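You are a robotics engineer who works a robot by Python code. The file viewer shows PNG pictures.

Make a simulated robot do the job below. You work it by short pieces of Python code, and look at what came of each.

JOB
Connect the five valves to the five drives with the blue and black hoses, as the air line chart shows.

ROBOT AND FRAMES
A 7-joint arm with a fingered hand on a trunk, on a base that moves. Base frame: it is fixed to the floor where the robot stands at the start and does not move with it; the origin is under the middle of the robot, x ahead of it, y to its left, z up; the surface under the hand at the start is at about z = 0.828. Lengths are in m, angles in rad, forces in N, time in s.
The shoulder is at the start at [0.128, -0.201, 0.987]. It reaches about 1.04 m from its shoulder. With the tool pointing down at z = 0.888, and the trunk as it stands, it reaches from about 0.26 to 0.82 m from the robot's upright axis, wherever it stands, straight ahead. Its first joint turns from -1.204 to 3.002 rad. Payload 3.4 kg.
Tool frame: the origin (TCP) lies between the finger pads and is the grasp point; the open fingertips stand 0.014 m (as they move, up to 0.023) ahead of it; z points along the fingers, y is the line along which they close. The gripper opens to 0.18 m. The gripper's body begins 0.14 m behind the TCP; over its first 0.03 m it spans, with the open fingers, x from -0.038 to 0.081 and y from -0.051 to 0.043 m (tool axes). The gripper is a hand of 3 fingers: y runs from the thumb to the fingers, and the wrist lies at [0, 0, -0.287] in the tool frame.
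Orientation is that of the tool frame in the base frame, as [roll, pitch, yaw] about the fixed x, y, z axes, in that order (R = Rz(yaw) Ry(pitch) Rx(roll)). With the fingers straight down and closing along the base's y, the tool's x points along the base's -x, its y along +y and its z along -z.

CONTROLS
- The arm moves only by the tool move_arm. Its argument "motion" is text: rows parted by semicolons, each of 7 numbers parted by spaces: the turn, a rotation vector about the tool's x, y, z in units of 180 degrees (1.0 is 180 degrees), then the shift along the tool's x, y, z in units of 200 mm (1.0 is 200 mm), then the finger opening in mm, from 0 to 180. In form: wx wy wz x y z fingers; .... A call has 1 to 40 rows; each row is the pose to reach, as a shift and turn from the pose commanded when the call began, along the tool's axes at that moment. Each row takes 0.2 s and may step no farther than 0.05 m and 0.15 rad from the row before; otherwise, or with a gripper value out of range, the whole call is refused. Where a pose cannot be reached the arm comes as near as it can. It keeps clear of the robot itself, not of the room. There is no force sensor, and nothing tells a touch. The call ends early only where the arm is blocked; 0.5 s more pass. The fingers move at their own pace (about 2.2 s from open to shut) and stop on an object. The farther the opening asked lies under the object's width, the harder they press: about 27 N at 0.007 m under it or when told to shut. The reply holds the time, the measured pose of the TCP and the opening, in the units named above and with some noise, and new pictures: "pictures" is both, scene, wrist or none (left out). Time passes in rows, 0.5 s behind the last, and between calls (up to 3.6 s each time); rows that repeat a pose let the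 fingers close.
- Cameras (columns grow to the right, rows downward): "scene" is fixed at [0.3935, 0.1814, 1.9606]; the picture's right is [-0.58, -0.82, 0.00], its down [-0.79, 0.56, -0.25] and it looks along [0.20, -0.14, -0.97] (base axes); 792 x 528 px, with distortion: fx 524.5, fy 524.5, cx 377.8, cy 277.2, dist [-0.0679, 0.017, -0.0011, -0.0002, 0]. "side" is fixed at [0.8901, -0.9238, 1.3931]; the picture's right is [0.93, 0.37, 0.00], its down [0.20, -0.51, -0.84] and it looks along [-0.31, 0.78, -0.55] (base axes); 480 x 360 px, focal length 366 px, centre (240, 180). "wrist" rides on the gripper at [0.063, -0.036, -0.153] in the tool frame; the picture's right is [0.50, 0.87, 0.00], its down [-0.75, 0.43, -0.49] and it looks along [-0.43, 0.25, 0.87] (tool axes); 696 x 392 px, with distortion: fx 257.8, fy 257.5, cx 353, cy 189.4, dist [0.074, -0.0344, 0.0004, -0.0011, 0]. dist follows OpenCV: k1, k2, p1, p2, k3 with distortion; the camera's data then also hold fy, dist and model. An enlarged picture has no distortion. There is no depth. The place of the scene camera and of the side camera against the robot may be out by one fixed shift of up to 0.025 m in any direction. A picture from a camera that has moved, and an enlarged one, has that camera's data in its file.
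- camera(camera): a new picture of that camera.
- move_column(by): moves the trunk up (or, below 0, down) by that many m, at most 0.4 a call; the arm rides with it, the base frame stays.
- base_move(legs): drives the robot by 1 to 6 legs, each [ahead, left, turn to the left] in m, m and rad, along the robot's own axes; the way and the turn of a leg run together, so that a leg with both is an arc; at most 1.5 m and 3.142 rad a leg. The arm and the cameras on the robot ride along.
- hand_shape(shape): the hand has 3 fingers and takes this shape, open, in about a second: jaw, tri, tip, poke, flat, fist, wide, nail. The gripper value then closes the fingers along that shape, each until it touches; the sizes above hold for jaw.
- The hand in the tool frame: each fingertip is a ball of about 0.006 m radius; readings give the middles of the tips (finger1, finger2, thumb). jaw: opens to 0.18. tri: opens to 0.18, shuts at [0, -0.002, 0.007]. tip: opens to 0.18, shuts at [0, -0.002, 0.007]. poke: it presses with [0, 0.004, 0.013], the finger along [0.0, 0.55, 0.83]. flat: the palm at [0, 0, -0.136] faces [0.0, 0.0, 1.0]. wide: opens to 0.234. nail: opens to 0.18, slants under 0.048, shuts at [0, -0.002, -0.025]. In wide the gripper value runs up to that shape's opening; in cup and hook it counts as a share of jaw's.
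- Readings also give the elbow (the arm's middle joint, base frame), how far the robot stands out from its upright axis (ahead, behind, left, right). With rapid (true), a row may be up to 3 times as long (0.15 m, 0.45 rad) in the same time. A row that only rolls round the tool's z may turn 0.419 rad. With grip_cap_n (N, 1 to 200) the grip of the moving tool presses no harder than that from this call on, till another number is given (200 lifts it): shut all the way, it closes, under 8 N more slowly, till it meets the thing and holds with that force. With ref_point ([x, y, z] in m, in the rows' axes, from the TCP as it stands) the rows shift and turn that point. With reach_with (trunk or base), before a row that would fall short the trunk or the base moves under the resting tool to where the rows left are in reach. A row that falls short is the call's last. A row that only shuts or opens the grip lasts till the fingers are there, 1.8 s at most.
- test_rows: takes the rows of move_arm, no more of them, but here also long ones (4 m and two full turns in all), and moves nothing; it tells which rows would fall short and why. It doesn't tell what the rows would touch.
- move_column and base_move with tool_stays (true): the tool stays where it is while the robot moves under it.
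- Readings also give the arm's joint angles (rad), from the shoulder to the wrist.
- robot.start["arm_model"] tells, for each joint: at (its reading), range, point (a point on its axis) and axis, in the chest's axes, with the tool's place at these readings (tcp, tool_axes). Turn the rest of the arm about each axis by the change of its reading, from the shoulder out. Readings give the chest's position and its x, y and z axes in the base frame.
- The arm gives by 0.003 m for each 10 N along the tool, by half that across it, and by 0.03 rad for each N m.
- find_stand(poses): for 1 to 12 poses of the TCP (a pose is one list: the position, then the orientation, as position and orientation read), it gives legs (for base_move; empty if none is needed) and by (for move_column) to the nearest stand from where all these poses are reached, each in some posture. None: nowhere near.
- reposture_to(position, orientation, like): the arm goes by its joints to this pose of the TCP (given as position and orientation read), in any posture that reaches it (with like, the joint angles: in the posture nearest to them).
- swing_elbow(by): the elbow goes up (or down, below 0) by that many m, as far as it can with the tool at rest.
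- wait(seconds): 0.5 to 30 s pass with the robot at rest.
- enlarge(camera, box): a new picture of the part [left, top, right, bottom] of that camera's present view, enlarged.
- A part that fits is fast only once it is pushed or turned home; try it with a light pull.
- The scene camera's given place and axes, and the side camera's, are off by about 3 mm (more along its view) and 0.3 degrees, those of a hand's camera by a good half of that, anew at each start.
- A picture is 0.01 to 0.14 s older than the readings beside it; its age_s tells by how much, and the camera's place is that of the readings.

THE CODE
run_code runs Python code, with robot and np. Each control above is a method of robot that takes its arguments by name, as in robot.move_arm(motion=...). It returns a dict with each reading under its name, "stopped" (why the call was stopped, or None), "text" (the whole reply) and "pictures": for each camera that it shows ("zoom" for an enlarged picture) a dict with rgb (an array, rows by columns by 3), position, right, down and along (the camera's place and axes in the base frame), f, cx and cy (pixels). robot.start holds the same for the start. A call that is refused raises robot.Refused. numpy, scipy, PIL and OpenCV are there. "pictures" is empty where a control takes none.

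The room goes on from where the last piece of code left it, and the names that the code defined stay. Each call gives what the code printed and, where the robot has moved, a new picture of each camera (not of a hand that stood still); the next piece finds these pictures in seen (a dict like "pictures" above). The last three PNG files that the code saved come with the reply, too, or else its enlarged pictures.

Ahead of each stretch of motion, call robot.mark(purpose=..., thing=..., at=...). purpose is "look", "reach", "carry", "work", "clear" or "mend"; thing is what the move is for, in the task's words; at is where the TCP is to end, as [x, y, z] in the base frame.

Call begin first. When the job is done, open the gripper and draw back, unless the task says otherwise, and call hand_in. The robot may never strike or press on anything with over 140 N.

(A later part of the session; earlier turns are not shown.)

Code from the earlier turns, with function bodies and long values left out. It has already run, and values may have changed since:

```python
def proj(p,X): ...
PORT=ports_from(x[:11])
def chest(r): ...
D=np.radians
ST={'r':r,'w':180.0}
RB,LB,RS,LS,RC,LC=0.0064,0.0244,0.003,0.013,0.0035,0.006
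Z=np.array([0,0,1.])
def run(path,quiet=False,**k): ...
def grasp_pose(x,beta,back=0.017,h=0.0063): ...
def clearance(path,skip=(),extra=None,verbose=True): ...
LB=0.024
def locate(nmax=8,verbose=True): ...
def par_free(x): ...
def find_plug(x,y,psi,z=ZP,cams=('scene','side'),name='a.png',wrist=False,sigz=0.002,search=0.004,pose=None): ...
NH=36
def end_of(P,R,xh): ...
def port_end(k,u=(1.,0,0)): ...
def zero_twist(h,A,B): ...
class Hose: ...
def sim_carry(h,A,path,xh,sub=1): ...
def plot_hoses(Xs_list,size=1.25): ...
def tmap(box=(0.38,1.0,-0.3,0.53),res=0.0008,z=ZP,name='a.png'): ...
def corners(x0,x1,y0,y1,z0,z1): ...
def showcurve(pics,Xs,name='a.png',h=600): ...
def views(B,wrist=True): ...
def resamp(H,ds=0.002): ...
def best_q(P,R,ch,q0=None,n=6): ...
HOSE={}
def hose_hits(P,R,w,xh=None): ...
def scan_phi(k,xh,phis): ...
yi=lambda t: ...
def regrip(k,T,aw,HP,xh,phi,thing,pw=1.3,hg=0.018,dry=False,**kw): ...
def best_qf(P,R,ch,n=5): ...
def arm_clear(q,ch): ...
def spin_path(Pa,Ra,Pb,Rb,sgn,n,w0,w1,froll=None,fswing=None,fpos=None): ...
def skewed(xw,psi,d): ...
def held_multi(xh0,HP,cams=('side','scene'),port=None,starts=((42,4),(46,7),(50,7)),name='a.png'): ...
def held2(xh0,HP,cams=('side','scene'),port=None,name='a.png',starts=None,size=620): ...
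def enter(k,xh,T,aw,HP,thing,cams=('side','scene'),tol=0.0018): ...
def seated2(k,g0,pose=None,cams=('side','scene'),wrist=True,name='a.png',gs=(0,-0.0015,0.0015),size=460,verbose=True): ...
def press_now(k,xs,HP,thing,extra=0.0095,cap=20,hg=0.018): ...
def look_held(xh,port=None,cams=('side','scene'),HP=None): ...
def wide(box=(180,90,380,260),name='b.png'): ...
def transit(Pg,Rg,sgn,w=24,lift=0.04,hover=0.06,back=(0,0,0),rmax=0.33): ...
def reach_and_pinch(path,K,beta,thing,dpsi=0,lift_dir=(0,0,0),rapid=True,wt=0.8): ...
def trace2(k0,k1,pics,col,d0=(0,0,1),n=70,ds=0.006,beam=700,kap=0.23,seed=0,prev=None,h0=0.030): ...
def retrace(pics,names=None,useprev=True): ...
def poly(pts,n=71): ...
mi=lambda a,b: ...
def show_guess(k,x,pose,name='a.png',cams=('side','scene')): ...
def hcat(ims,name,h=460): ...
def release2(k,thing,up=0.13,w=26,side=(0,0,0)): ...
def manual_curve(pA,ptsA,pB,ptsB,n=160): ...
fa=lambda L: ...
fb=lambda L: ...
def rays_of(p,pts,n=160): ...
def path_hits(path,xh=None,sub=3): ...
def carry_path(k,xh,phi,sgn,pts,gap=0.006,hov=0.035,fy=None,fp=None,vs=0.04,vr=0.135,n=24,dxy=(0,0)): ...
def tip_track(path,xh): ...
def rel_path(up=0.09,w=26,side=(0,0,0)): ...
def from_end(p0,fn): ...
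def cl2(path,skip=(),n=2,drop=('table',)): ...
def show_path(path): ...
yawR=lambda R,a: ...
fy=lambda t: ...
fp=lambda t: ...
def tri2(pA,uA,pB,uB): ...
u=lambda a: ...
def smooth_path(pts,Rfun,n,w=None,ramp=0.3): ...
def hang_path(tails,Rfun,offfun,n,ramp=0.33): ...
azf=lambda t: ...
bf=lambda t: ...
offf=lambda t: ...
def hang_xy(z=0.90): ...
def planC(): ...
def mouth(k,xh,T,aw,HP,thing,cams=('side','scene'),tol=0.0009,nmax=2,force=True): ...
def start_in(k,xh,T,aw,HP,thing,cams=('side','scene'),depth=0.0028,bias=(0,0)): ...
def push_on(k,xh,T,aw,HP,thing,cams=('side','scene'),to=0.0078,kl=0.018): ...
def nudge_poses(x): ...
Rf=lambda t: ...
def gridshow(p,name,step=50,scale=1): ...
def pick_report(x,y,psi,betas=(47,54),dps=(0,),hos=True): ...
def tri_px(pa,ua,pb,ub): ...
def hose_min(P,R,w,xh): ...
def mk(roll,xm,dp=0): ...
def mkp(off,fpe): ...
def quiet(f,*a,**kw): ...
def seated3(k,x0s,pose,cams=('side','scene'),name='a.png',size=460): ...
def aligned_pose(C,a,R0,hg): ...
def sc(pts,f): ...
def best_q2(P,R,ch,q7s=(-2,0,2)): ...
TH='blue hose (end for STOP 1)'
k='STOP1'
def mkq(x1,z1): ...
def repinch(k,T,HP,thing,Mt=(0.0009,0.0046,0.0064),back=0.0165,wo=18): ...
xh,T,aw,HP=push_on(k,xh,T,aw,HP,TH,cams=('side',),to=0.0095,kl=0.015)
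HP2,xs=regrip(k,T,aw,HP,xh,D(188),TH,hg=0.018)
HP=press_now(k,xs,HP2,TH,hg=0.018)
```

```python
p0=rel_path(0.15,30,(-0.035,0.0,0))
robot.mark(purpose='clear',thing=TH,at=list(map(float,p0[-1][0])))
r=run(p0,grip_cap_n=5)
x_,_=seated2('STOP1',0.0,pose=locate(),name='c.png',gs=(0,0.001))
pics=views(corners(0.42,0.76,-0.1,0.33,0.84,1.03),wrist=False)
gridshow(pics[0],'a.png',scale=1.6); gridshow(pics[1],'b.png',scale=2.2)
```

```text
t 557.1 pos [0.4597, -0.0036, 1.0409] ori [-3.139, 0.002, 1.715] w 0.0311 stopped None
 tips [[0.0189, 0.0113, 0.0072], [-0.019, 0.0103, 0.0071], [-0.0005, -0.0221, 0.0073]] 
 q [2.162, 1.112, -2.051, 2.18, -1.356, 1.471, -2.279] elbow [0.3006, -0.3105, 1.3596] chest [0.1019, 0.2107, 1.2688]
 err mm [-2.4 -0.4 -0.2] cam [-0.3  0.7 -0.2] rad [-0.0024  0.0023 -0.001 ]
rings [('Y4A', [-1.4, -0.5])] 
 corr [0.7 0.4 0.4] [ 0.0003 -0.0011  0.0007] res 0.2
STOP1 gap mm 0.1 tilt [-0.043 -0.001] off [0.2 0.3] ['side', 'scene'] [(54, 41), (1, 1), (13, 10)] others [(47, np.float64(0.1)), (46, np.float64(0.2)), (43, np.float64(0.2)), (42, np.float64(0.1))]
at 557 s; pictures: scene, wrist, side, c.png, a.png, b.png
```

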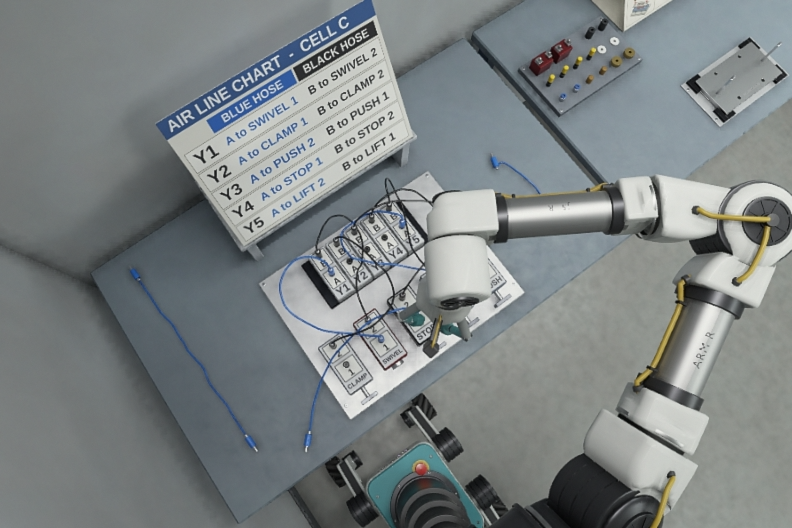

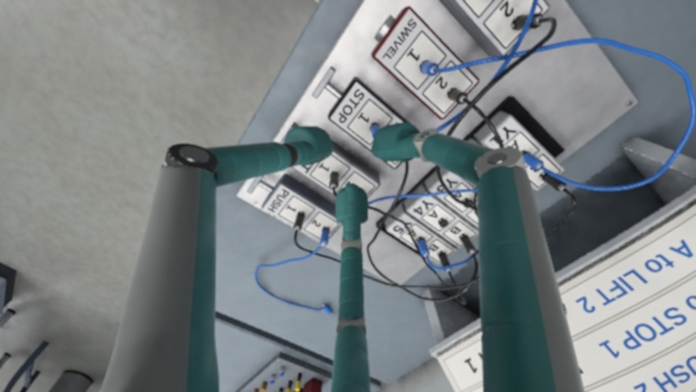

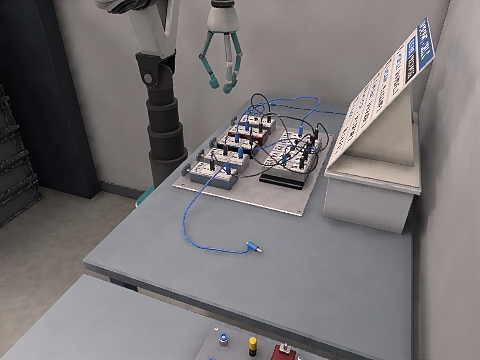

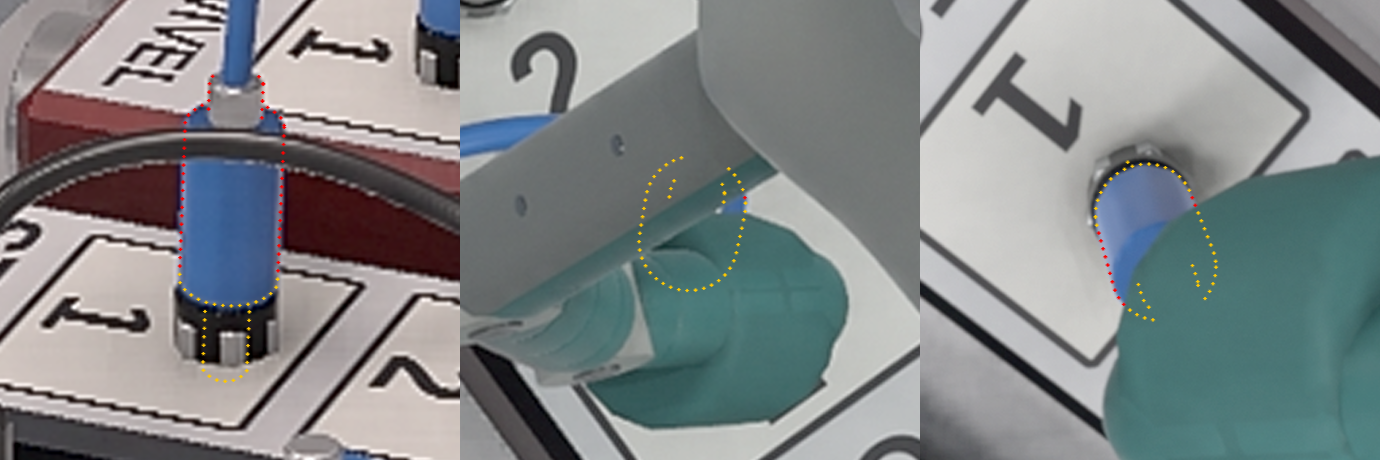

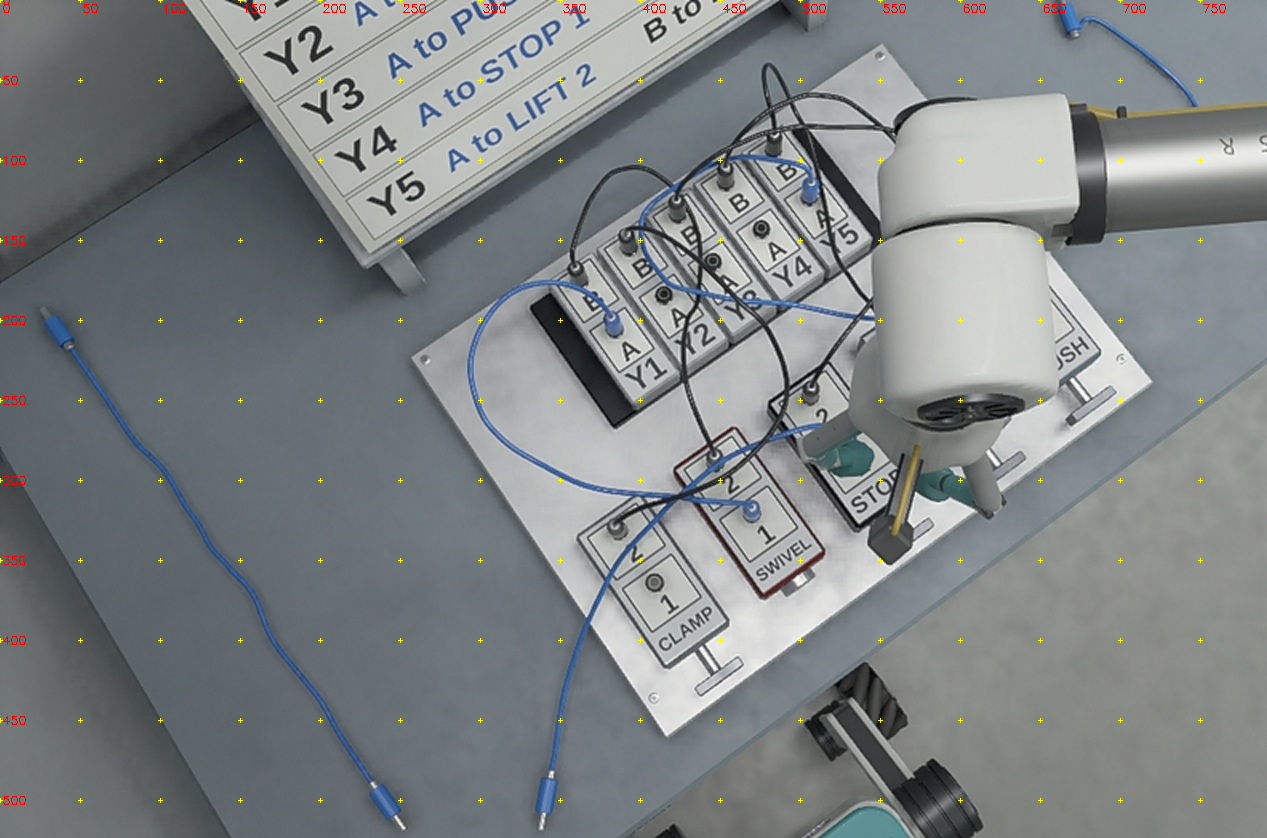

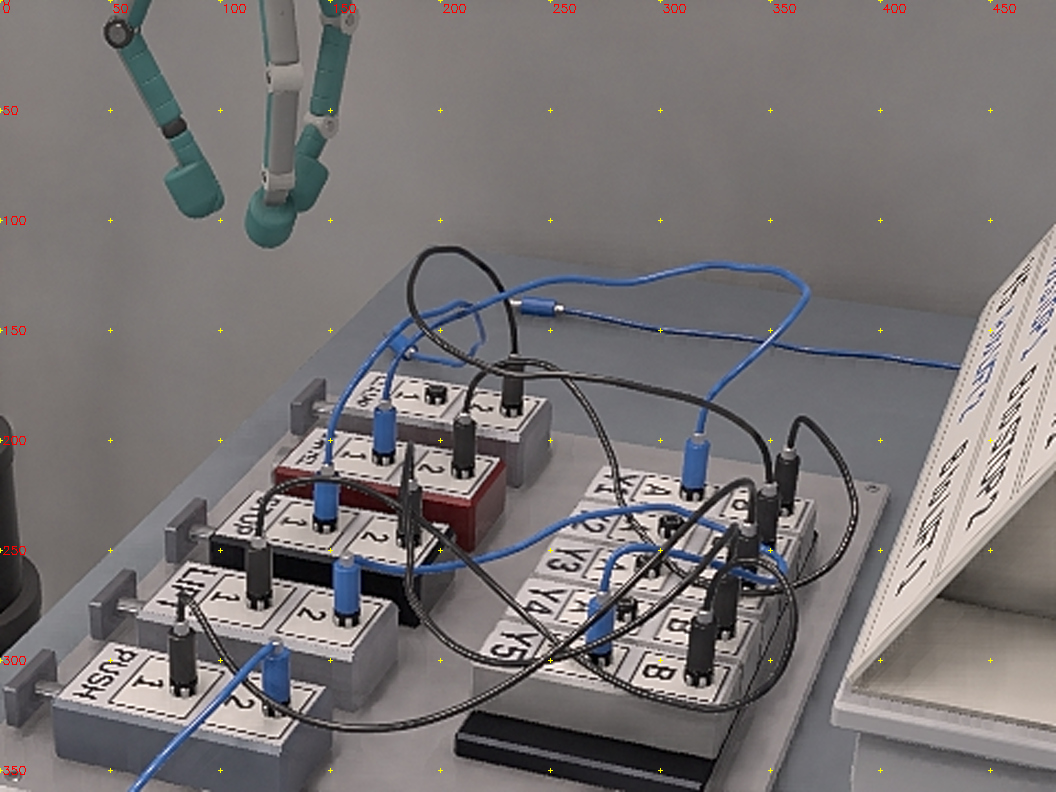

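```python
import inspect
r=robot.camera(camera='scene'); from PIL import Image
Image.fromarray(r['pictures']['scene']['rgb']).resize((1584,1056),Image.LANCZOS).save('a.png')
r=robot.camera(camera='side'); Image.fromarray(r['pictures']['side']['rgb']).resize((1200,900),Image.LANCZOS).save('b.png')
tmap(name='c.png')
```

```text
at 557 s; pictures: a.png, b.png, c.png
```

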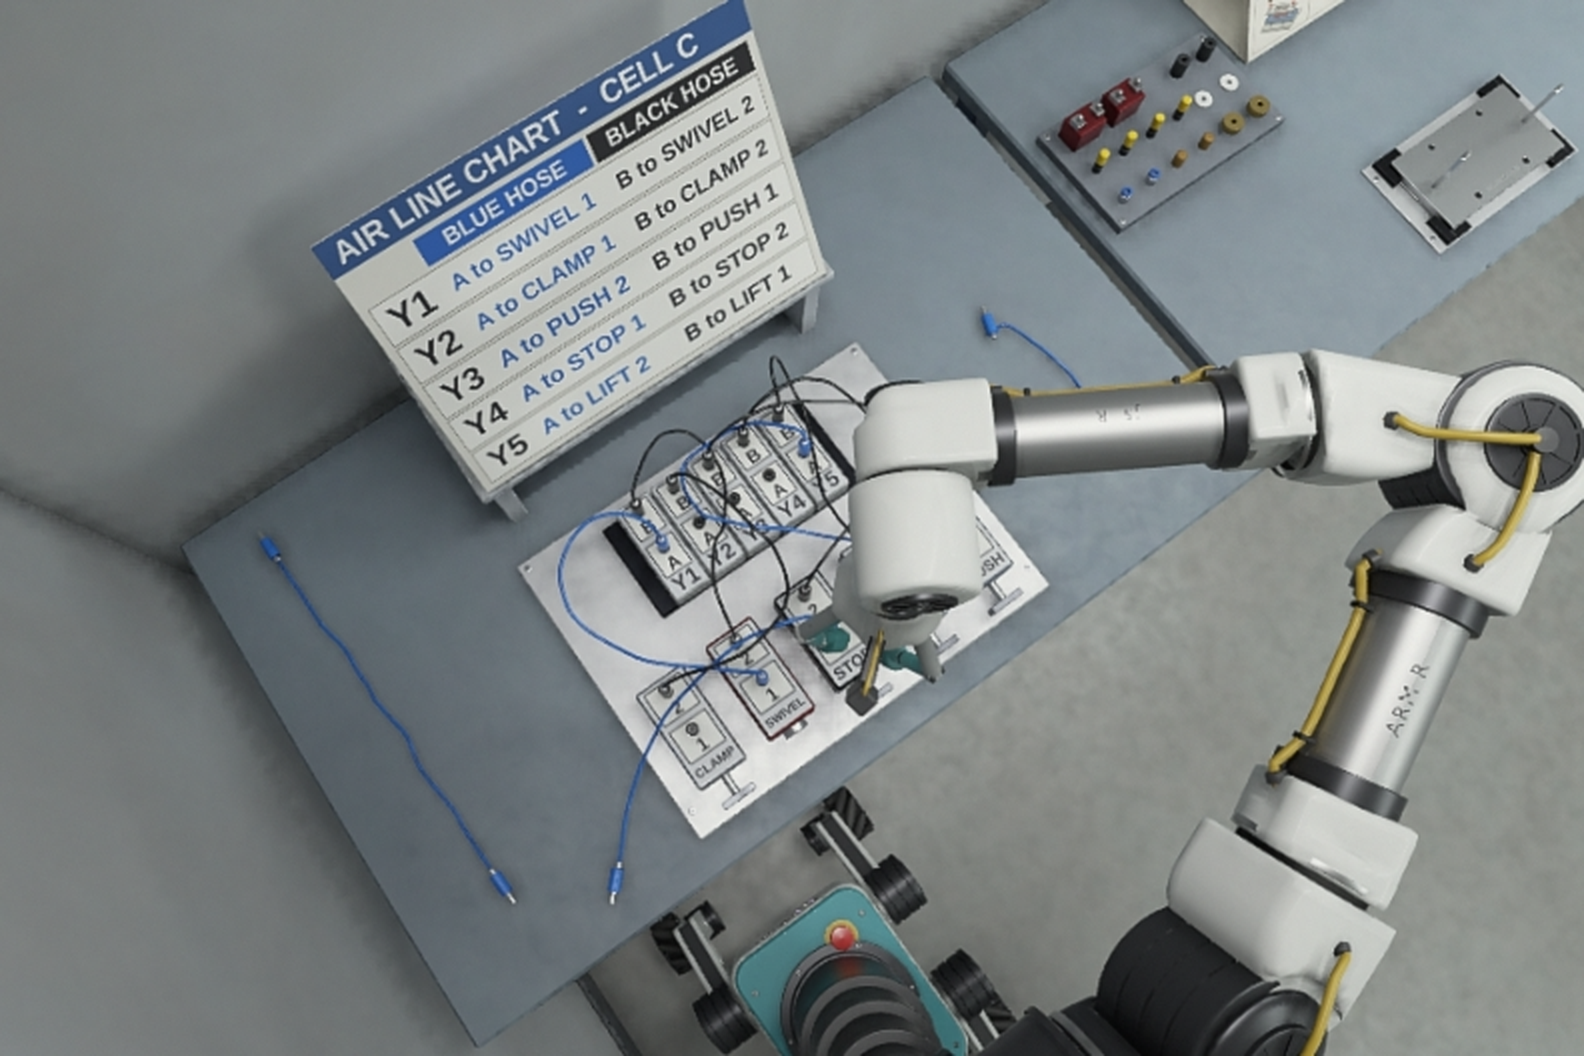

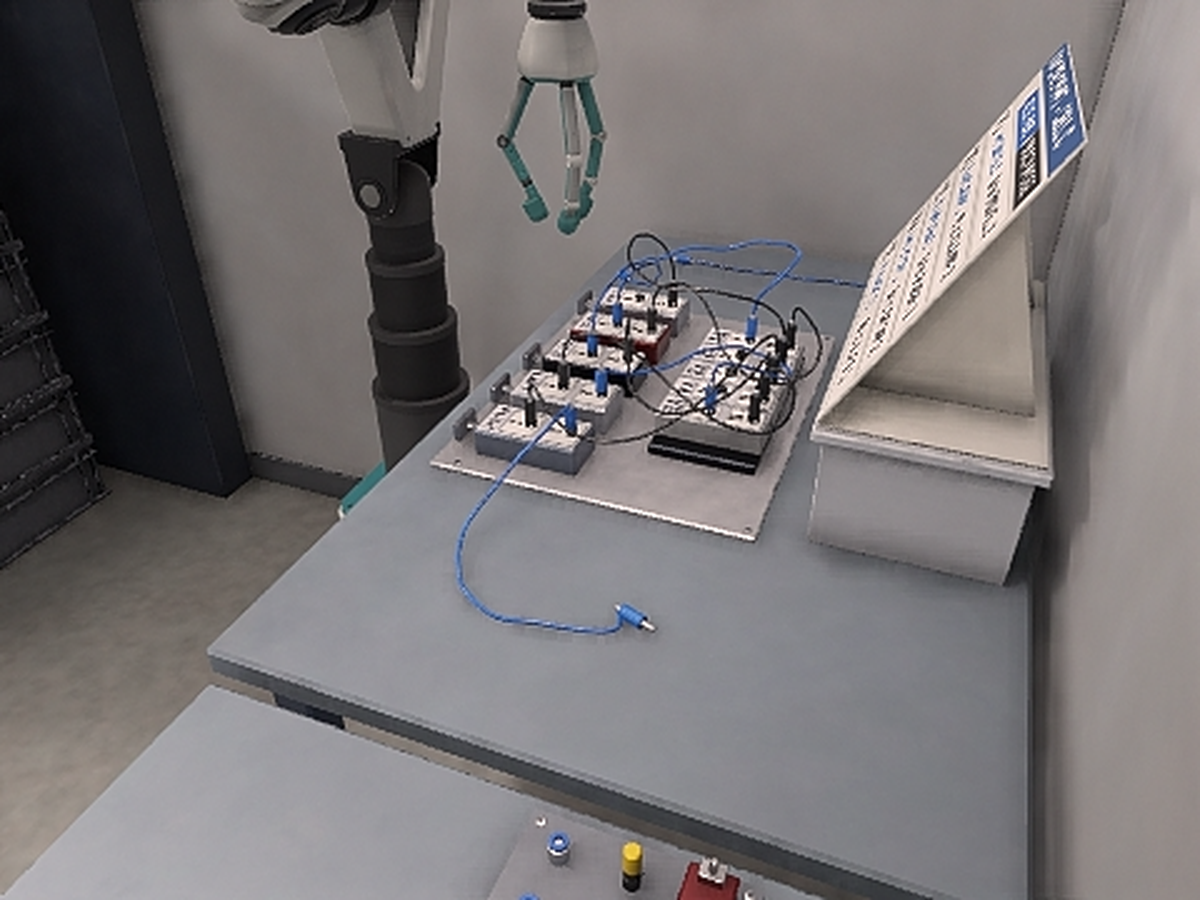

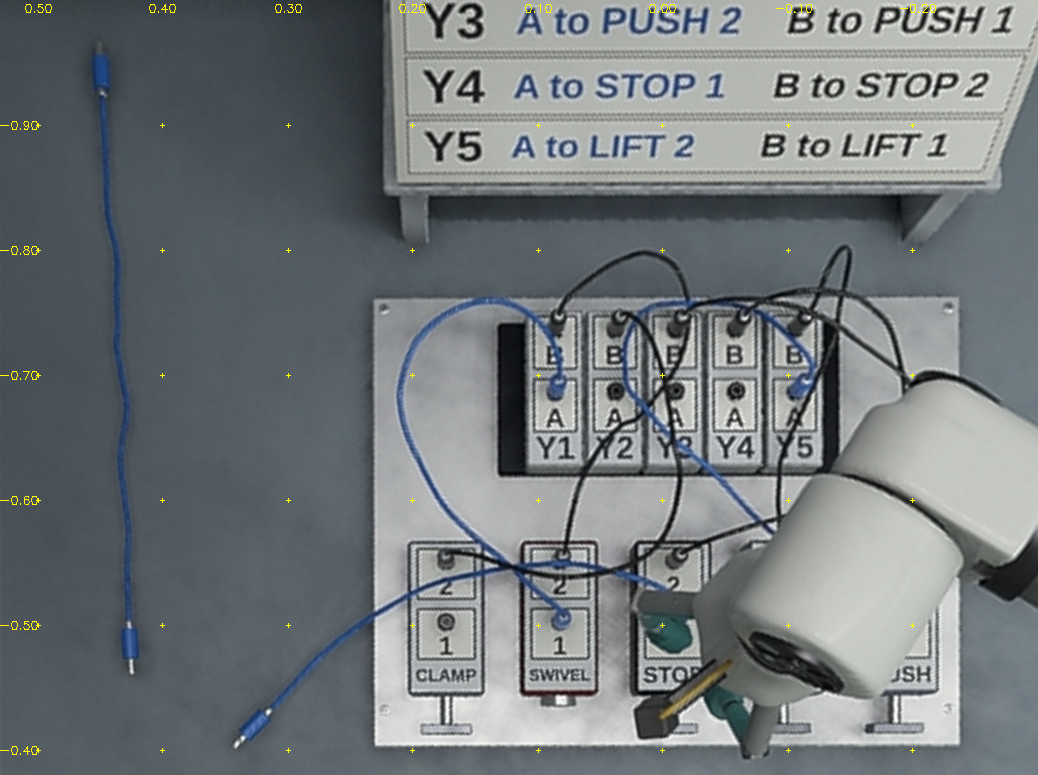

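```python
K=find_plug(0.412,0.332,D(133),cams=('scene','side'),search=0.008)
print(K)
```

```text
plug [0.4198 0.326  0.8263] psi 135.4 pitch -0.1 [(101, 86), (69, 48)]
[ 0.4198  0.326   0.8263  2.3635 -0.0009]
at 557 s; pictures: a.png
```

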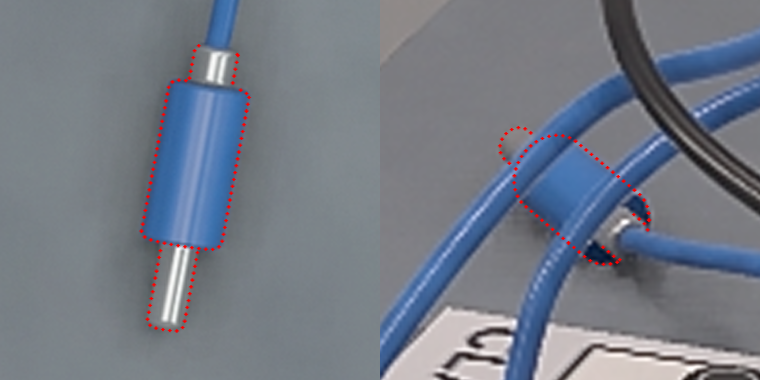

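```python
pics=views(corners(0.44,0.76,-0.13,0.26,0.85,1.0),wrist=True)
print([ (p['rgb'].shape) for p in pics])
gridshow(pics[0],'a.png',scale=1.6); gridshow(pics[1],'b.png',scale=2.2)
showcurve(pics,list(HOSE.values()),'c.png')
```

```text
[(524, 792, 3), (360, 480, 3), (390, 696, 3)]
at 557 s; pictures: a.png, b.png
```

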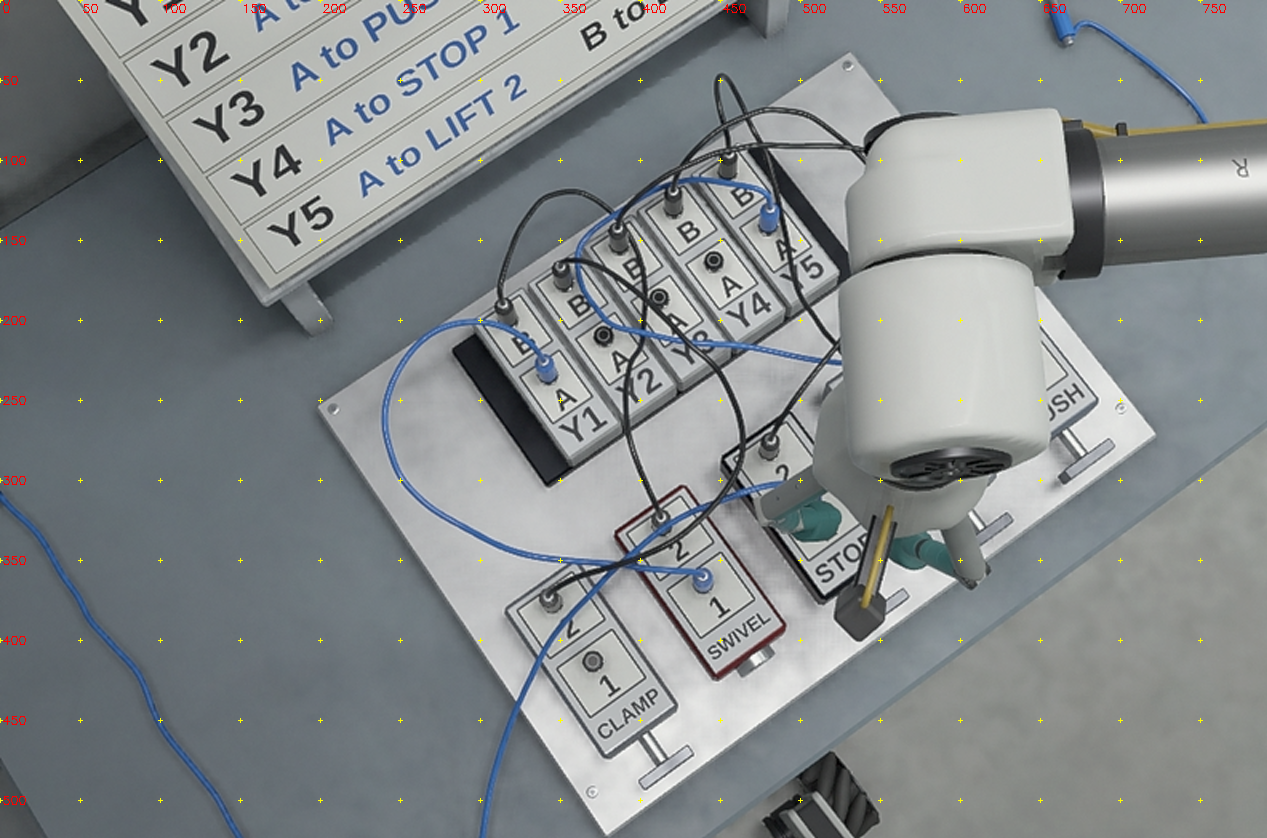

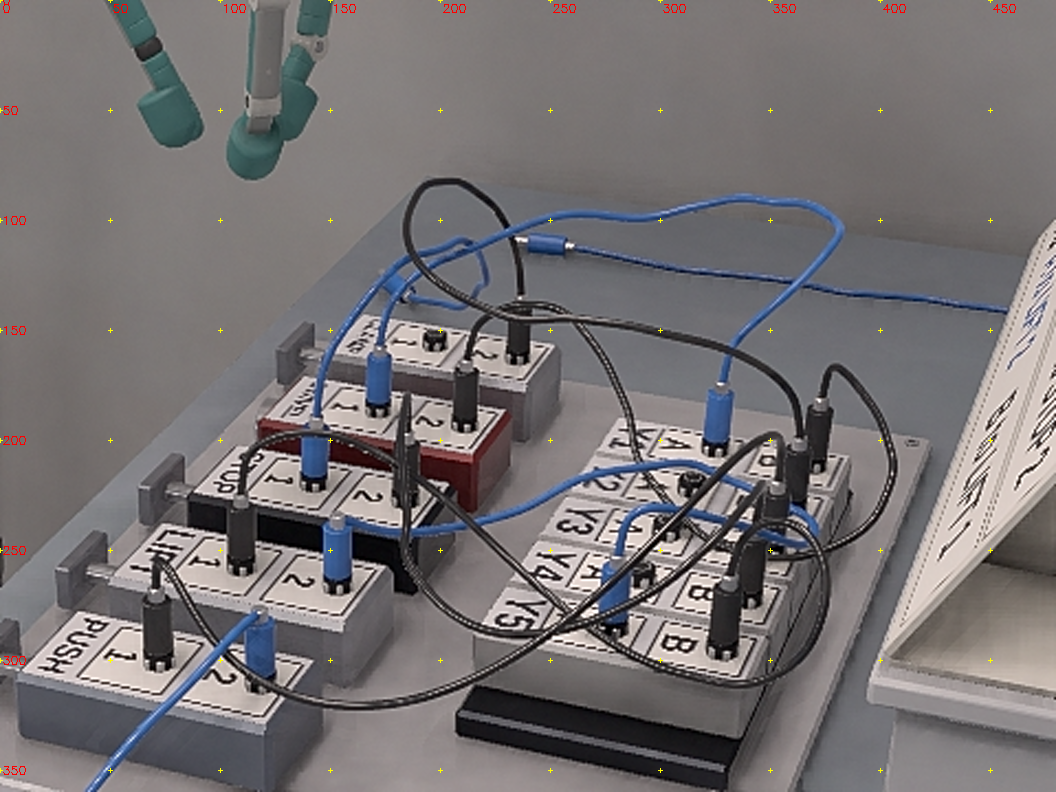

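```python
def top(k): return PORT[k]+Z*0.028
def pxs(p,X,s): return tuple(proj(p,np.array([X]))[0]*s)
print(pxs(pics[0],top('LIFT2'),1.6),pxs(pics[0],top('STOP1'),1.6),pxs(pics[1],top('LIFT2'),2.2))
def mc(A,B): return manual_curve(pics[0],sc(A,1/1.6),pics[1],sc(B,1/2.2))
N={}
N['k5']=mc([(551,597),(560,585),(585,574),(615,566),(650,553),(690,531),(720,503),(738,468),(743,430),(735,392),(712,356),(680,325),(650,298),(620,275),(590,262),(570,260),(562,267)],[(520,298),(520,260),(510,222),(488,194),(455,181),(425,187),(409,215),(410,245),(432,280),(470,303),(510,317),(560,319),(620,322),(680,333),(735,350),(775,372),(797,405),(800,440)])
N['p']=mc([(704,575),(680,571),(640,567),(590,562),(540,556),(490,542),(440,518),(405,485),(387,440),(388,395),(405,358),(435,332),(470,321),(505,326),(530,343),(545,362)],[(380,348),(383,320),(395,292),(420,268),(460,250),(510,232),(555,216),(600,215),(650,216),(700,205),(745,198),(790,202),(825,213),(840,232),(825,262),(795,292),(760,322),(735,350),(722,385)])
N['k1']=mc([(661,517),(650,492),(635,455),(626,415),(628,378),(640,345),(644,300),(642,255),(628,218),(600,197),(570,191),(540,202),(518,230),(505,270),(503,305)],[(467,362),(472,335),(490,313),(520,303),(555,308),(590,335),(615,380),(632,430),(650,480),(680,520),(720,545),(770,555),(820,552),(862,535),(888,495),(891,450),(875,405),(850,375),(833,368),(823,385),(821,398)])
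N['b1']=mc([pxs(pics[0],top('LIFT2'),1.6),(840,362),(790,354),(740,346),(690,340),(650,334),(615,322),(590,297),(578,262),(588,230),(620,205),(660,187),(700,180),(740,184),(765,195),(770,210)],[(338,520),(370,527),(420,530),(470,523),(520,507),(570,483),(620,470),(670,465),(710,470),(760,488),(800,510),(815,528),(805,543),(770,538),(720,520),(680,510),(645,509),(625,522),(618,555)])
Cq,aq=par_free(K)
Qc=mc([pxs(pics[0],top('STOP1'),1.6),(780,485),(740,492),(700,508),(665,530),(630,563),(590,600),(550,650),(520,705),(498,770),(485,835),pxs(pics[0],Cq-aq*0.028,1.6)],[(316,420),(322,380),(338,335),(365,295),(400,265),(440,246),(465,241),(482,255),(484,285),(470,303),(445,305),(412,297)])
np.set_printoptions(precision=3,suppress=True,linewidth=160)
for n,X in list(N.items())+[('q',Qc)]:
    print(n,len(X)); print(np.round(resamp(X,14) if True else X,3).T)
showcurve(pics[:2],list(N.values())+[Qc],'c.png',h=640)
```

```text
(np.float64(878.3481220346201), np.float64(364.6263374548193)) (np.float64(813.60407454709), np.float64(497.76576826631367)) (np.float64(337.26219462119434), np.float64(516.6233498954132))
mean miss mm 0.9529150321361871 len 0.42205283305312513
mean miss mm 0.5804311626882822 len 0.41455232254193464
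mean miss mm 0.36845686075800704 len 0.4127878397435877
mean miss mm 0.5384518630806414 len 0.40541327177035524
mean miss mm 0.564743863234376 len 0.42335918378833665
k5 71
[[0.544]
 [0.171]
 [0.903]]
p 71
[[0.499]
 [0.085]
 [0.902]]
k1 71
[[0.546]
 [0.085]
 [0.903]]
b1 71
[[ 0.548]
 [-0.089]
 [ 0.895]]
q 71
[[ 0.499]
 [-0.002]
 [ 0.899]]
at 557 s; pictures: c.png
```

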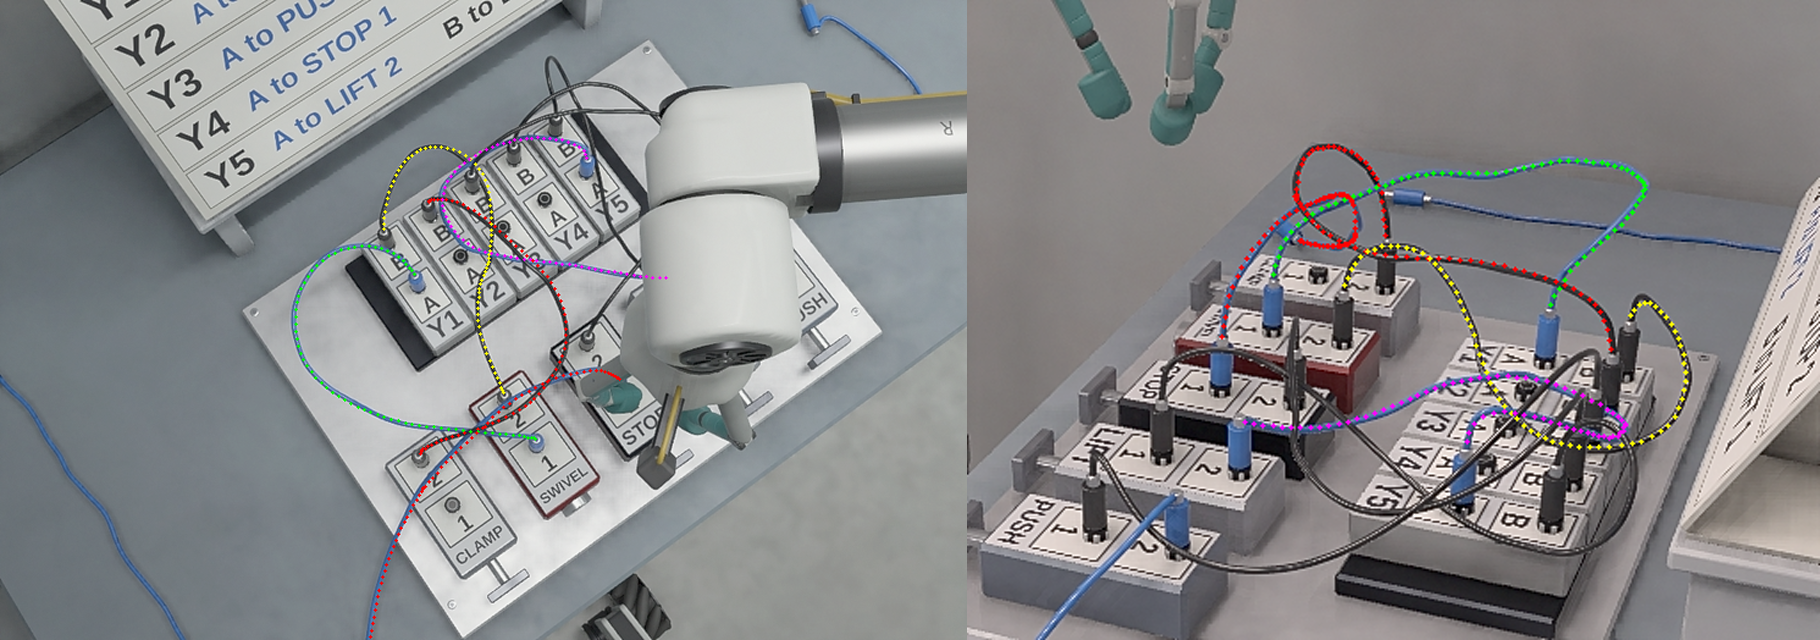

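```python
for n,X in list(N.items())+[('q',Qc)]:
    print(n); print(X[::5].T)
HOSE.update(N)
showcurve(pics[:2],[HOSE[k] for k in ('k2','k3','k4')],'c.png',h=640)
xh0=np.array([0,.005,.007,D(45),0,.015])
scan_phi('Y4A',xh0,[130,145,160,170,180,190,200,215,230,250])
for b in (47,):
  for dpsi in (0,-15,15):
    Pg,Rg=grasp_pose([K[0],K[1],K[3]+D(dpsi)],D(b)); print(dpsi,Pg,hose_hits(Pg,Rg,24),hose_hits(Pg+Z*0.03,Rg,24),best_q(Pg,Rg,chest(ST['r'])))
    clearance([(Pg+Z*0.01,Rg,24),(Pg,Rg,24)])
print(ST['r']['text'])
```

```text
k5
[[0.544 0.541 0.535 0.525 0.517 0.518 0.527 0.545 0.571 0.601 0.63  0.66  0.688 0.709 0.72 ]
 [0.171 0.167 0.152 0.129 0.101 0.073 0.046 0.023 0.009 0.006 0.011 0.017 0.026 0.038 0.042]
 [0.903 0.932 0.957 0.973 0.98  0.971 0.972 0.969 0.964 0.962 0.964 0.962 0.954 0.937 0.91 ]]
p
[[0.499 0.506 0.522 0.541 0.56  0.583 0.609 0.636 0.664 0.689 0.707 0.711 0.703 0.686 0.674]
 [0.085 0.097 0.119 0.141 0.163 0.182 0.197 0.206 0.203 0.188 0.165 0.136 0.11  0.094 0.089]
 [0.902 0.928 0.939 0.943 0.948 0.946 0.945 0.952 0.959 0.963 0.964 0.964 0.954 0.936 0.91 ]]
k1
[[ 0.546  0.56   0.586  0.612  0.631  0.647  0.664  0.687  0.713  0.741  0.763  0.766  0.756  0.738  0.722]
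 [ 0.085  0.083  0.077  0.064  0.048  0.031  0.017  0.    -0.014 -0.015  0.001  0.025  0.049  0.072  0.088]
 [ 0.903  0.928  0.938  0.933  0.917  0.899  0.881  0.873  0.876  0.882  0.891  0.907  0.921  0.927  0.912]]
b1
[[ 0.548  0.568  0.589  0.609  0.627  0.647  0.67   0.698  0.725  0.739  0.738  0.728  0.712  0.69   0.674]
 [-0.089 -0.07  -0.05  -0.029 -0.007  0.014  0.031  0.036  0.027  0.003 -0.025 -0.049 -0.068 -0.085 -0.094]
 [ 0.895  0.886  0.883  0.885  0.89   0.891  0.889  0.885  0.881  0.885  0.891  0.904  0.918  0.927  0.911]]
q
[[ 0.499  0.503  0.513  0.522  0.527  0.527  0.524  0.521  0.518  0.514  0.503  0.489  0.472  0.453  0.434]
 [-0.002  0.006  0.021  0.049  0.078  0.107  0.136  0.163  0.185  0.2    0.224  0.247  0.269  0.29   0.312]
 [ 0.899  0.928  0.951  0.96   0.958  0.95   0.94   0.928  0.909  0.885  0.87   0.857  0.845  0.835  0.827]]
130 [('Y3A', 18), ('Y3B', 21)] slant {'b1': (1, 'thm')} hover {} upright {'k4': (-7, 'f1m')} q 0.43
145 [('Y5A', 18), ('Y3B', 25)] slant {'b1': (2, 'thm'), 'k5': (2, 'f1p')} hover {'k5': (1, 'thp')} upright {'b1': (-1, 'f2m'), 'k4': (-3, 'f1m')} q 0.42
160 [('Y5A', 12), ('STOP2', 18)] slant {'k5': (0, 'f1p')} hover {} upright {'b1': (-7, 'f2m')} q 0.27
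170 [('Y5A', 9), ('STOP2', 24)] slant {'k5': (-3, 'body')} hover {} upright {'b1': (-6, 'f2m')} q 0.25
180 [('Y5A', 6), ('Y3A', 26)] slant {'k3': (1, 'thp')} hover {} upright {'b1': (-4, 'f2m'), 'k4': (2, 'f2m')} q 0.3
190 [('Y5A', 5), ('LIFT2', 21)] slant {'b1': (4, 'f2m'), 'k2': (-4, 'thp'), 'k3': (1, 'thp')} hover {'k2': (3, 'thp')} upright {'b1': (-5, 'f2m'), 'k4': (-3, 'f2m')} q 0.43
200 [('Y5A', 7), ('LIFT2', 17)] slant {'b1': (1, 'f2m'), 'k2': (-6, 'thm'), 'k3': (1, 'thp')} hover {} upright {'b1': (-6, 'f2d'), 'k3': (2, 'f2m'), 'k4': (-6, 'f2m')} q 0.48
215 [('Y5A', 12), ('Y5B', 25)] slant {'b1': (-2, 'f2m'), 'k2': (3, 'thm'), 'k3': (2, 'thp')} hover {} upright {'b1': (-4, 'f2d'), 'k3': (-2, 'f2m'), 'k4': (-6, 'f2m')} q -1.71
230 [('Y5A', 17), ('Y5B', 21)] slant {'b1': (-3, 'f2m')} hover {} upright {'b1': (3, 'f2d'), 'k3': (-1, 'f2m'), 'k4': (-5, 'f2m'), 'k5': (3, 'f1m')} q 0.84
250 [('Y5A', 3), ('Y4B', 14)] slant {'b1': (0, 'f2m'), 'k4': (1, 'f2m')} hover {} upright {'k4': (-7, 'f2m')} q 1.08
0 [0.423 0.323 0.836] {} {} (np.float64(0.8292983453886924), array([ 1.082,  0.505, -1.562,  1.572, -1.253,  1.177, -1.486]))
clear mm: [('table', np.float64(-1.0), 1), ('CLAMP', np.float64(27.0), 1), ('board', np.float64(27.6), 1), ('CLAMP2', np.float64(51.9), 1), ('CLAMP1', np.float64(60.1), 1)]
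-15 [0.422 0.322 0.836] {'k5': (-2, 'body')} {} (np.float64(0.7841159986953555), array([ 1.001,  0.615, -1.493,  1.729, -1.385,  1.021, -1.217]))
clear mm: [('table', np.float64(-1.0), 1), ('board', np.float64(27.7), 1), ('CLAMP', np.float64(32.5), 1), ('CLAMP2', np.float64(53.3), 1), ('CLAMP1', np.float64(62.3), 1)]
15 [0.424 0.324 0.836] {} {} (np.float64(0.6741812510599257), array([ 1.158,  0.378, -1.638,  1.413, -1.17 ,  1.331, -1.723]))
clear mm: [('table', np.float64(-1.0), 1), ('board', np.float64(30.9), 1), ('CLAMP', np.float64(33.5), 1), ('CLAMP2', np.float64(56.5), 1), ('CLAMP1', np.float64(63.9), 1)]
clock: 557.1
position: [0.4597, -0.0036, 1.0409]
orientation: [-3.139, 0.002, 1.715]
width: 0.0311
shape: jaw
fingertips: [[0.0189, 0.0113, 0.0072], [-0.019, 0.0103, 0.0071], [-0.0005, -0.0221, 0.0073]]
joint angles: [2.162, 1.112, -2.051, 2.18, -1.356, 1.471, -2.279]
elbow: [0.3006, -0.3105, 1.3596]
joints allow a turn about the tool's z of: [5.236, -0.698]
trunk travel left (down, up): [-0.378, 0.164]
robot x, y, heading: [0.0937, 0.2129, 0.011]
stands out: [0.472, 0.272, 0.255, 0.619]
chest position: [0.1019, 0.2107, 1.2688]
chest axes: [[0.9996, 0.0099, -0.0265], [-0.0097, 0.9999, 0.0049], [0.0265, -0.0047, 0.9996]]
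at 557 s; pictures: c.png
```

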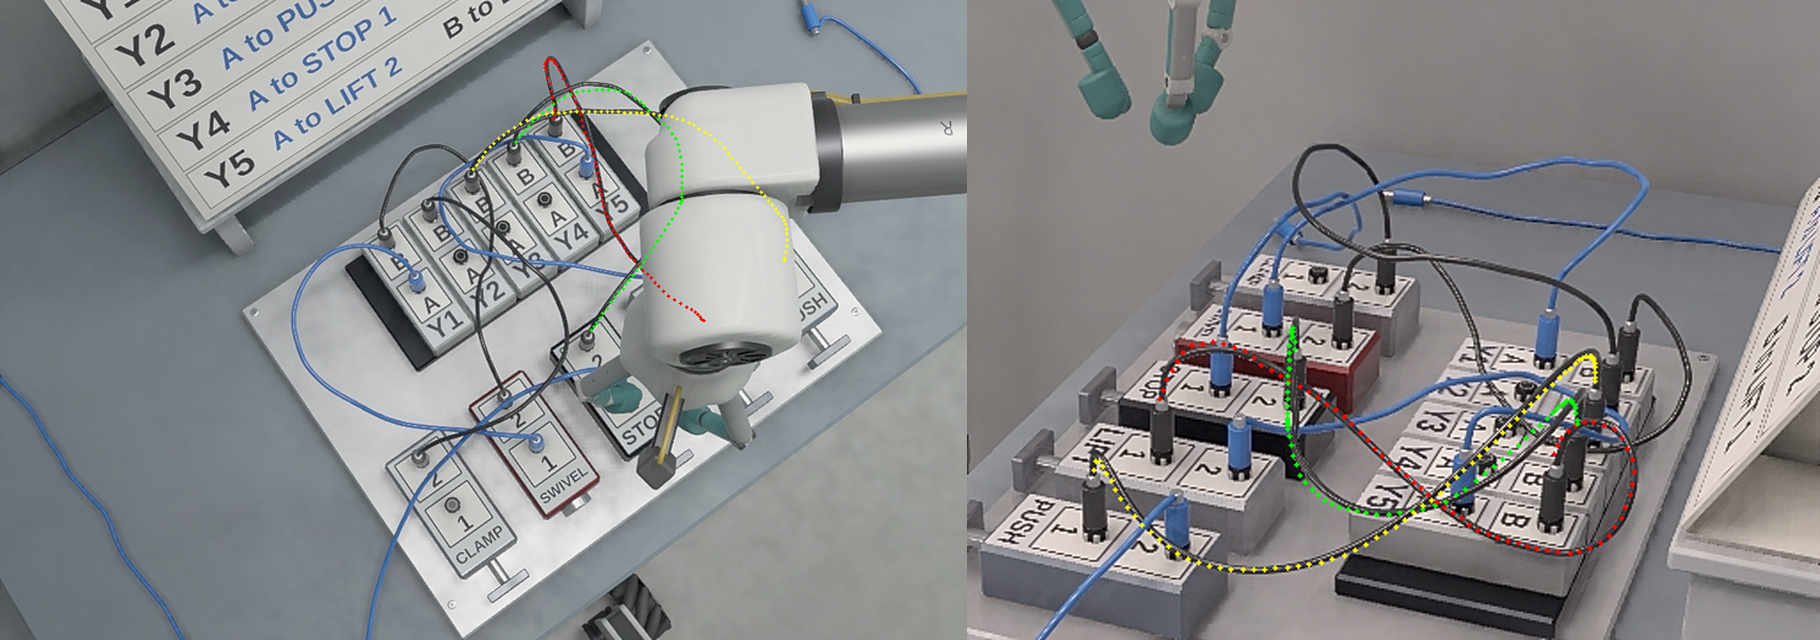

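```python
import time
print(NH,LB,LC)
Pg,Rg=grasp_pose([K[0],K[1],K[3]],D(47))
xh0=np.array([0,.005,.007,D(45),0,.015])
A=port_end('STOP1'); B=end_of(Pg,Rg,xh0)
Y=np.vstack([A[0],Qc[2:-1],B[0]]); s=np.r_[0,np.cumsum(np.linalg.norm(np.diff(Y,axis=0),axis=1))]
h0=Hose(np.stack([np.interp(np.linspace(0,s[-1],NH+1),s,Y[:,k]) for k in range(3)],1))
t=time.time()
for _ in range(3): A=zero_twist(h0,A,B); h0.relax(A,B,400,fric=0)
A=zero_twist(h0,A,B)
print(time.time()-t); print(h0.X[::2].T)
save=(ST['cmd'],ST['w'])
outs=[]; cases=[(170,1,[(0.42,0.25,0.97),(0.44,0.12,1.06),(0.55,-0.01,1.08),(0.65,-0.045,1.02)]),
 (170,1,[(0.42,0.25,0.97),(0.42,0.08,1.08),(0.50,-0.1,1.09),(0.63,-0.1,1.03)]),
 (135,0,[(0.42,0.25,0.97),(0.42,0.08,1.08),(0.50,-0.1,1.09),(0.63,-0.1,1.03)]),
 (230,1,[(0.42,0.25,0.97),(0.42,0.08,1.08),(0.50,-0.1,1.09),(0.63,-0.1,1.03)]),
 (240,-1,[(0.42,0.25,0.97),(0.44,0.12,1.06),(0.55,-0.01,1.08),(0.65,-0.045,1.02)]),
 (180,-1,[(0.42,0.25,0.97),(0.44,0.12,1.06),(0.55,-0.01,1.08),(0.65,-0.045,1.02)])]
try:
  for phi,sg,pts in cases:
    ST['cmd']=(Pg+Z*0.025,Rg); ST['w']=9
    path,Pi,Ri=carry_path('Y4A',xh0,D(phi),sg,pts)
    h,Xs=sim_carry(h0,A,path,xh0); outs.append(Xs); print(phi,sg,round(time.time()-t),getattr(h,'tw',None))
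finally: ST['cmd'],ST['w']=save
Image.fromarray(plot_hoses(outs,size=1.0)).save('a.png')
```

```text
36 0.024 0.006
0.05871701240539551
[[ 0.498  0.501  0.51   0.522  0.532  0.541  0.548  0.553  0.556  0.557  0.554  0.548  0.537  0.523  0.506  0.488  0.469  0.45   0.433]
 [-0.003  0.001  0.018  0.039  0.059  0.079  0.097  0.117  0.137  0.158  0.179  0.199  0.218  0.235  0.252  0.267  0.282  0.298  0.314]
 [ 0.904  0.928  0.941  0.942  0.935  0.923  0.909  0.896  0.883  0.871  0.859  0.848  0.837  0.828  0.823  0.822  0.824  0.826  0.826]]
turn 35 steps [[0.02  0.001 0.001]
 [0.036 0.019 0.017]
 [0.04  0.072 0.068]
 [0.038 0.103 0.098]
 [0.04  0.11  0.104]
 [0.04  0.106 0.1  ]
 [0.04  0.11  0.102]
 [0.038 0.112 0.105]
 [0.039 0.117 0.108]
 [0.04  0.106 0.098]
 [0.04  0.104 0.096]
 [0.038 0.105 0.098]
 [0.039 0.114 0.106]
 [0.039 0.104 0.098]
 [0.039 0.106 0.1  ]
 [0.036 0.111 0.106]
 [0.039 0.1   0.098]
 [0.036 0.047 0.047]
 [0.018 0.006 0.006]]
170 1 0 -0.7913262016736616
turn 35 steps [[0.02  0.    0.   ]
 [0.036 0.009 0.008]
 [0.04  0.047 0.044]
 [0.04  0.086 0.082]
 [0.04  0.093 0.088]
 [0.04  0.09  0.084]
 [0.04  0.089 0.084]
 [0.04  0.094 0.087]
 [0.04  0.098 0.091]
 [0.04  0.091 0.084]
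 [0.04  0.08  0.074]
 [0.04  0.078 0.072]
 [0.039 0.087 0.081]
 [0.037 0.11  0.102]
 [0.037 0.111 0.103]
 [0.039 0.09  0.084]
 [0.04  0.086 0.081]
 [0.039 0.1   0.094]
 [0.038 0.098 0.094]
 [0.039 0.076 0.075]
 [0.032 0.036 0.036]
 [0.019 0.005 0.005]]
170 1 1 -0.7917138913897985
turn -0 steps [[0.02  0.    0.   ]
 [0.036 0.007 0.007]
 [0.04  0.04  0.04 ]
 [0.04  0.078 0.078]
 [0.04  0.086 0.086]
 [0.04  0.083 0.083]
 [0.04  0.082 0.082]
 [0.04  0.086 0.086]
 [0.04  0.09  0.09 ]
 [0.04  0.084 0.084]
 [0.04  0.074 0.074]
 [0.04  0.072 0.072]
 [0.039 0.081 0.081]
 [0.037 0.103 0.103]
 [0.038 0.104 0.104]
 [0.04  0.083 0.083]
 [0.04  0.08  0.08 ]
 [0.039 0.092 0.092]
 [0.038 0.092 0.092]
 [0.039 0.075 0.075]
 [0.034 0.038 0.038]
 [0.019 0.005 0.005]]
135 0 1 -0.5021380472013409
turn 95 steps [[0.02  0.001 0.001]
 [0.036 0.017 0.013]
 [0.038 0.072 0.055]
 [0.04  0.123 0.097]
 [0.038 0.124 0.097]
 [0.04  0.125 0.095]
 [0.038 0.118 0.086]
 [0.04  0.128 0.091]
 [0.037 0.126 0.087]
 [0.039 0.128 0.087]
 [0.04  0.113 0.076]
 [0.038 0.102 0.068]
 [0.039 0.113 0.076]
 [0.033 0.12  0.081]
 [0.029 0.133 0.092]
 [0.032 0.124 0.087]
 [0.039 0.12  0.086]
 [0.037 0.113 0.085]
 [0.036 0.129 0.1  ]
 [0.035 0.115 0.095]
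 [0.039 0.085 0.079]
 [0.034 0.037 0.037]
 [0.017 0.005 0.005]]
230 1 2 -0.8591770945574038
turn -255 steps [[0.019 0.004 0.003]
 [0.031 0.039 0.026]
 [0.022 0.108 0.073]
 [0.017 0.133 0.09 ]
 [0.016 0.135 0.09 ]
 [0.016 0.135 0.086]
 [0.016 0.135 0.083]
 [0.017 0.135 0.078]
 [0.017 0.135 0.075]
 [0.018 0.135 0.071]
 [0.018 0.135 0.067]
 [0.018 0.135 0.063]
 [0.017 0.135 0.059]
 [0.016 0.135 0.056]
 [0.016 0.135 0.052]
 [0.015 0.135 0.049]
 [0.015 0.135 0.047]
 [0.016 0.135 0.045]
 [0.016 0.135 0.043]
 [0.017 0.128 0.04 ]
 [0.018 0.135 0.042]
 [0.018 0.135 0.043]
 [0.018 0.135 0.044]
 [0.018 0.135 0.046]
 [0.017 0.135 0.048]
 [0.016 0.135 0.051]
 [0.015 0.135 0.054]
 [0.016 0.135 0.058]
 [0.017 0.135 0.061]
 [0.018 0.135 0.065]
 [0.018 0.135 0.069]
 [0.018 0.135 0.073]
 [0.017 0.135 0.077]
 [0.015 0.135 0.08 ]
 [0.015 0.135 0.085]
 [0.018 0.131 0.089]
 [0.027 0.099 0.078]
 [0.033 0.043 0.042]
 [0.018 0.006 0.006]]
240 -1 3 -0.00981452046752987
turn -315 steps [[0.019 0.005 0.003]
 [0.031 0.041 0.028]
 [0.02  0.109 0.074]
 [0.013 0.127 0.085]
 [0.013 0.135 0.089]
 [0.013 0.135 0.087]
 [0.012 0.128 0.079]
 [0.013 0.135 0.081]
 [0.013 0.135 0.077]
 [0.014 0.135 0.074]
 [0.014 0.128 0.066]
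 [0.014 0.135 0.067]
 [0.015 0.135 0.063]
 [0.014 0.128 0.057]
 [0.014 0.135 0.056]
 [0.014 0.135 0.053]
 [0.013 0.135 0.05 ]
 [0.012 0.128 0.044]
 [0.012 0.135 0.044]
 [0.012 0.135 0.041]
 [0.012 0.128 0.037]
 [0.013 0.135 0.037]
 [0.014 0.135 0.036]
 [0.014 0.128 0.033]
 [0.015 0.135 0.035]
 [0.015 0.135 0.035]
 [0.015 0.135 0.036]
 [0.014 0.128 0.036]
 [0.014 0.135 0.039]
 [0.014 0.135 0.042]
 [0.013 0.128 0.042]
 [0.012 0.135 0.047]
 [0.012 0.135 0.05 ]
 [0.013 0.135 0.053]
 [0.013 0.128 0.053]
 [0.015 0.135 0.06 ]
 [0.015 0.135 0.063]
 [0.015 0.128 0.064]
 [0.015 0.135 0.07 ]
 [0.013 0.135 0.074]
 [0.012 0.128 0.073]
 [0.011 0.135 0.081]
 [0.012 0.135 0.084]
 [0.016 0.131 0.087]
 [0.024 0.091 0.071]
 [0.033 0.042 0.041]
 [0.018 0.006 0.006]]
180 -1 3 0.26292061258608607
at 557 s; pictures: a.png
```

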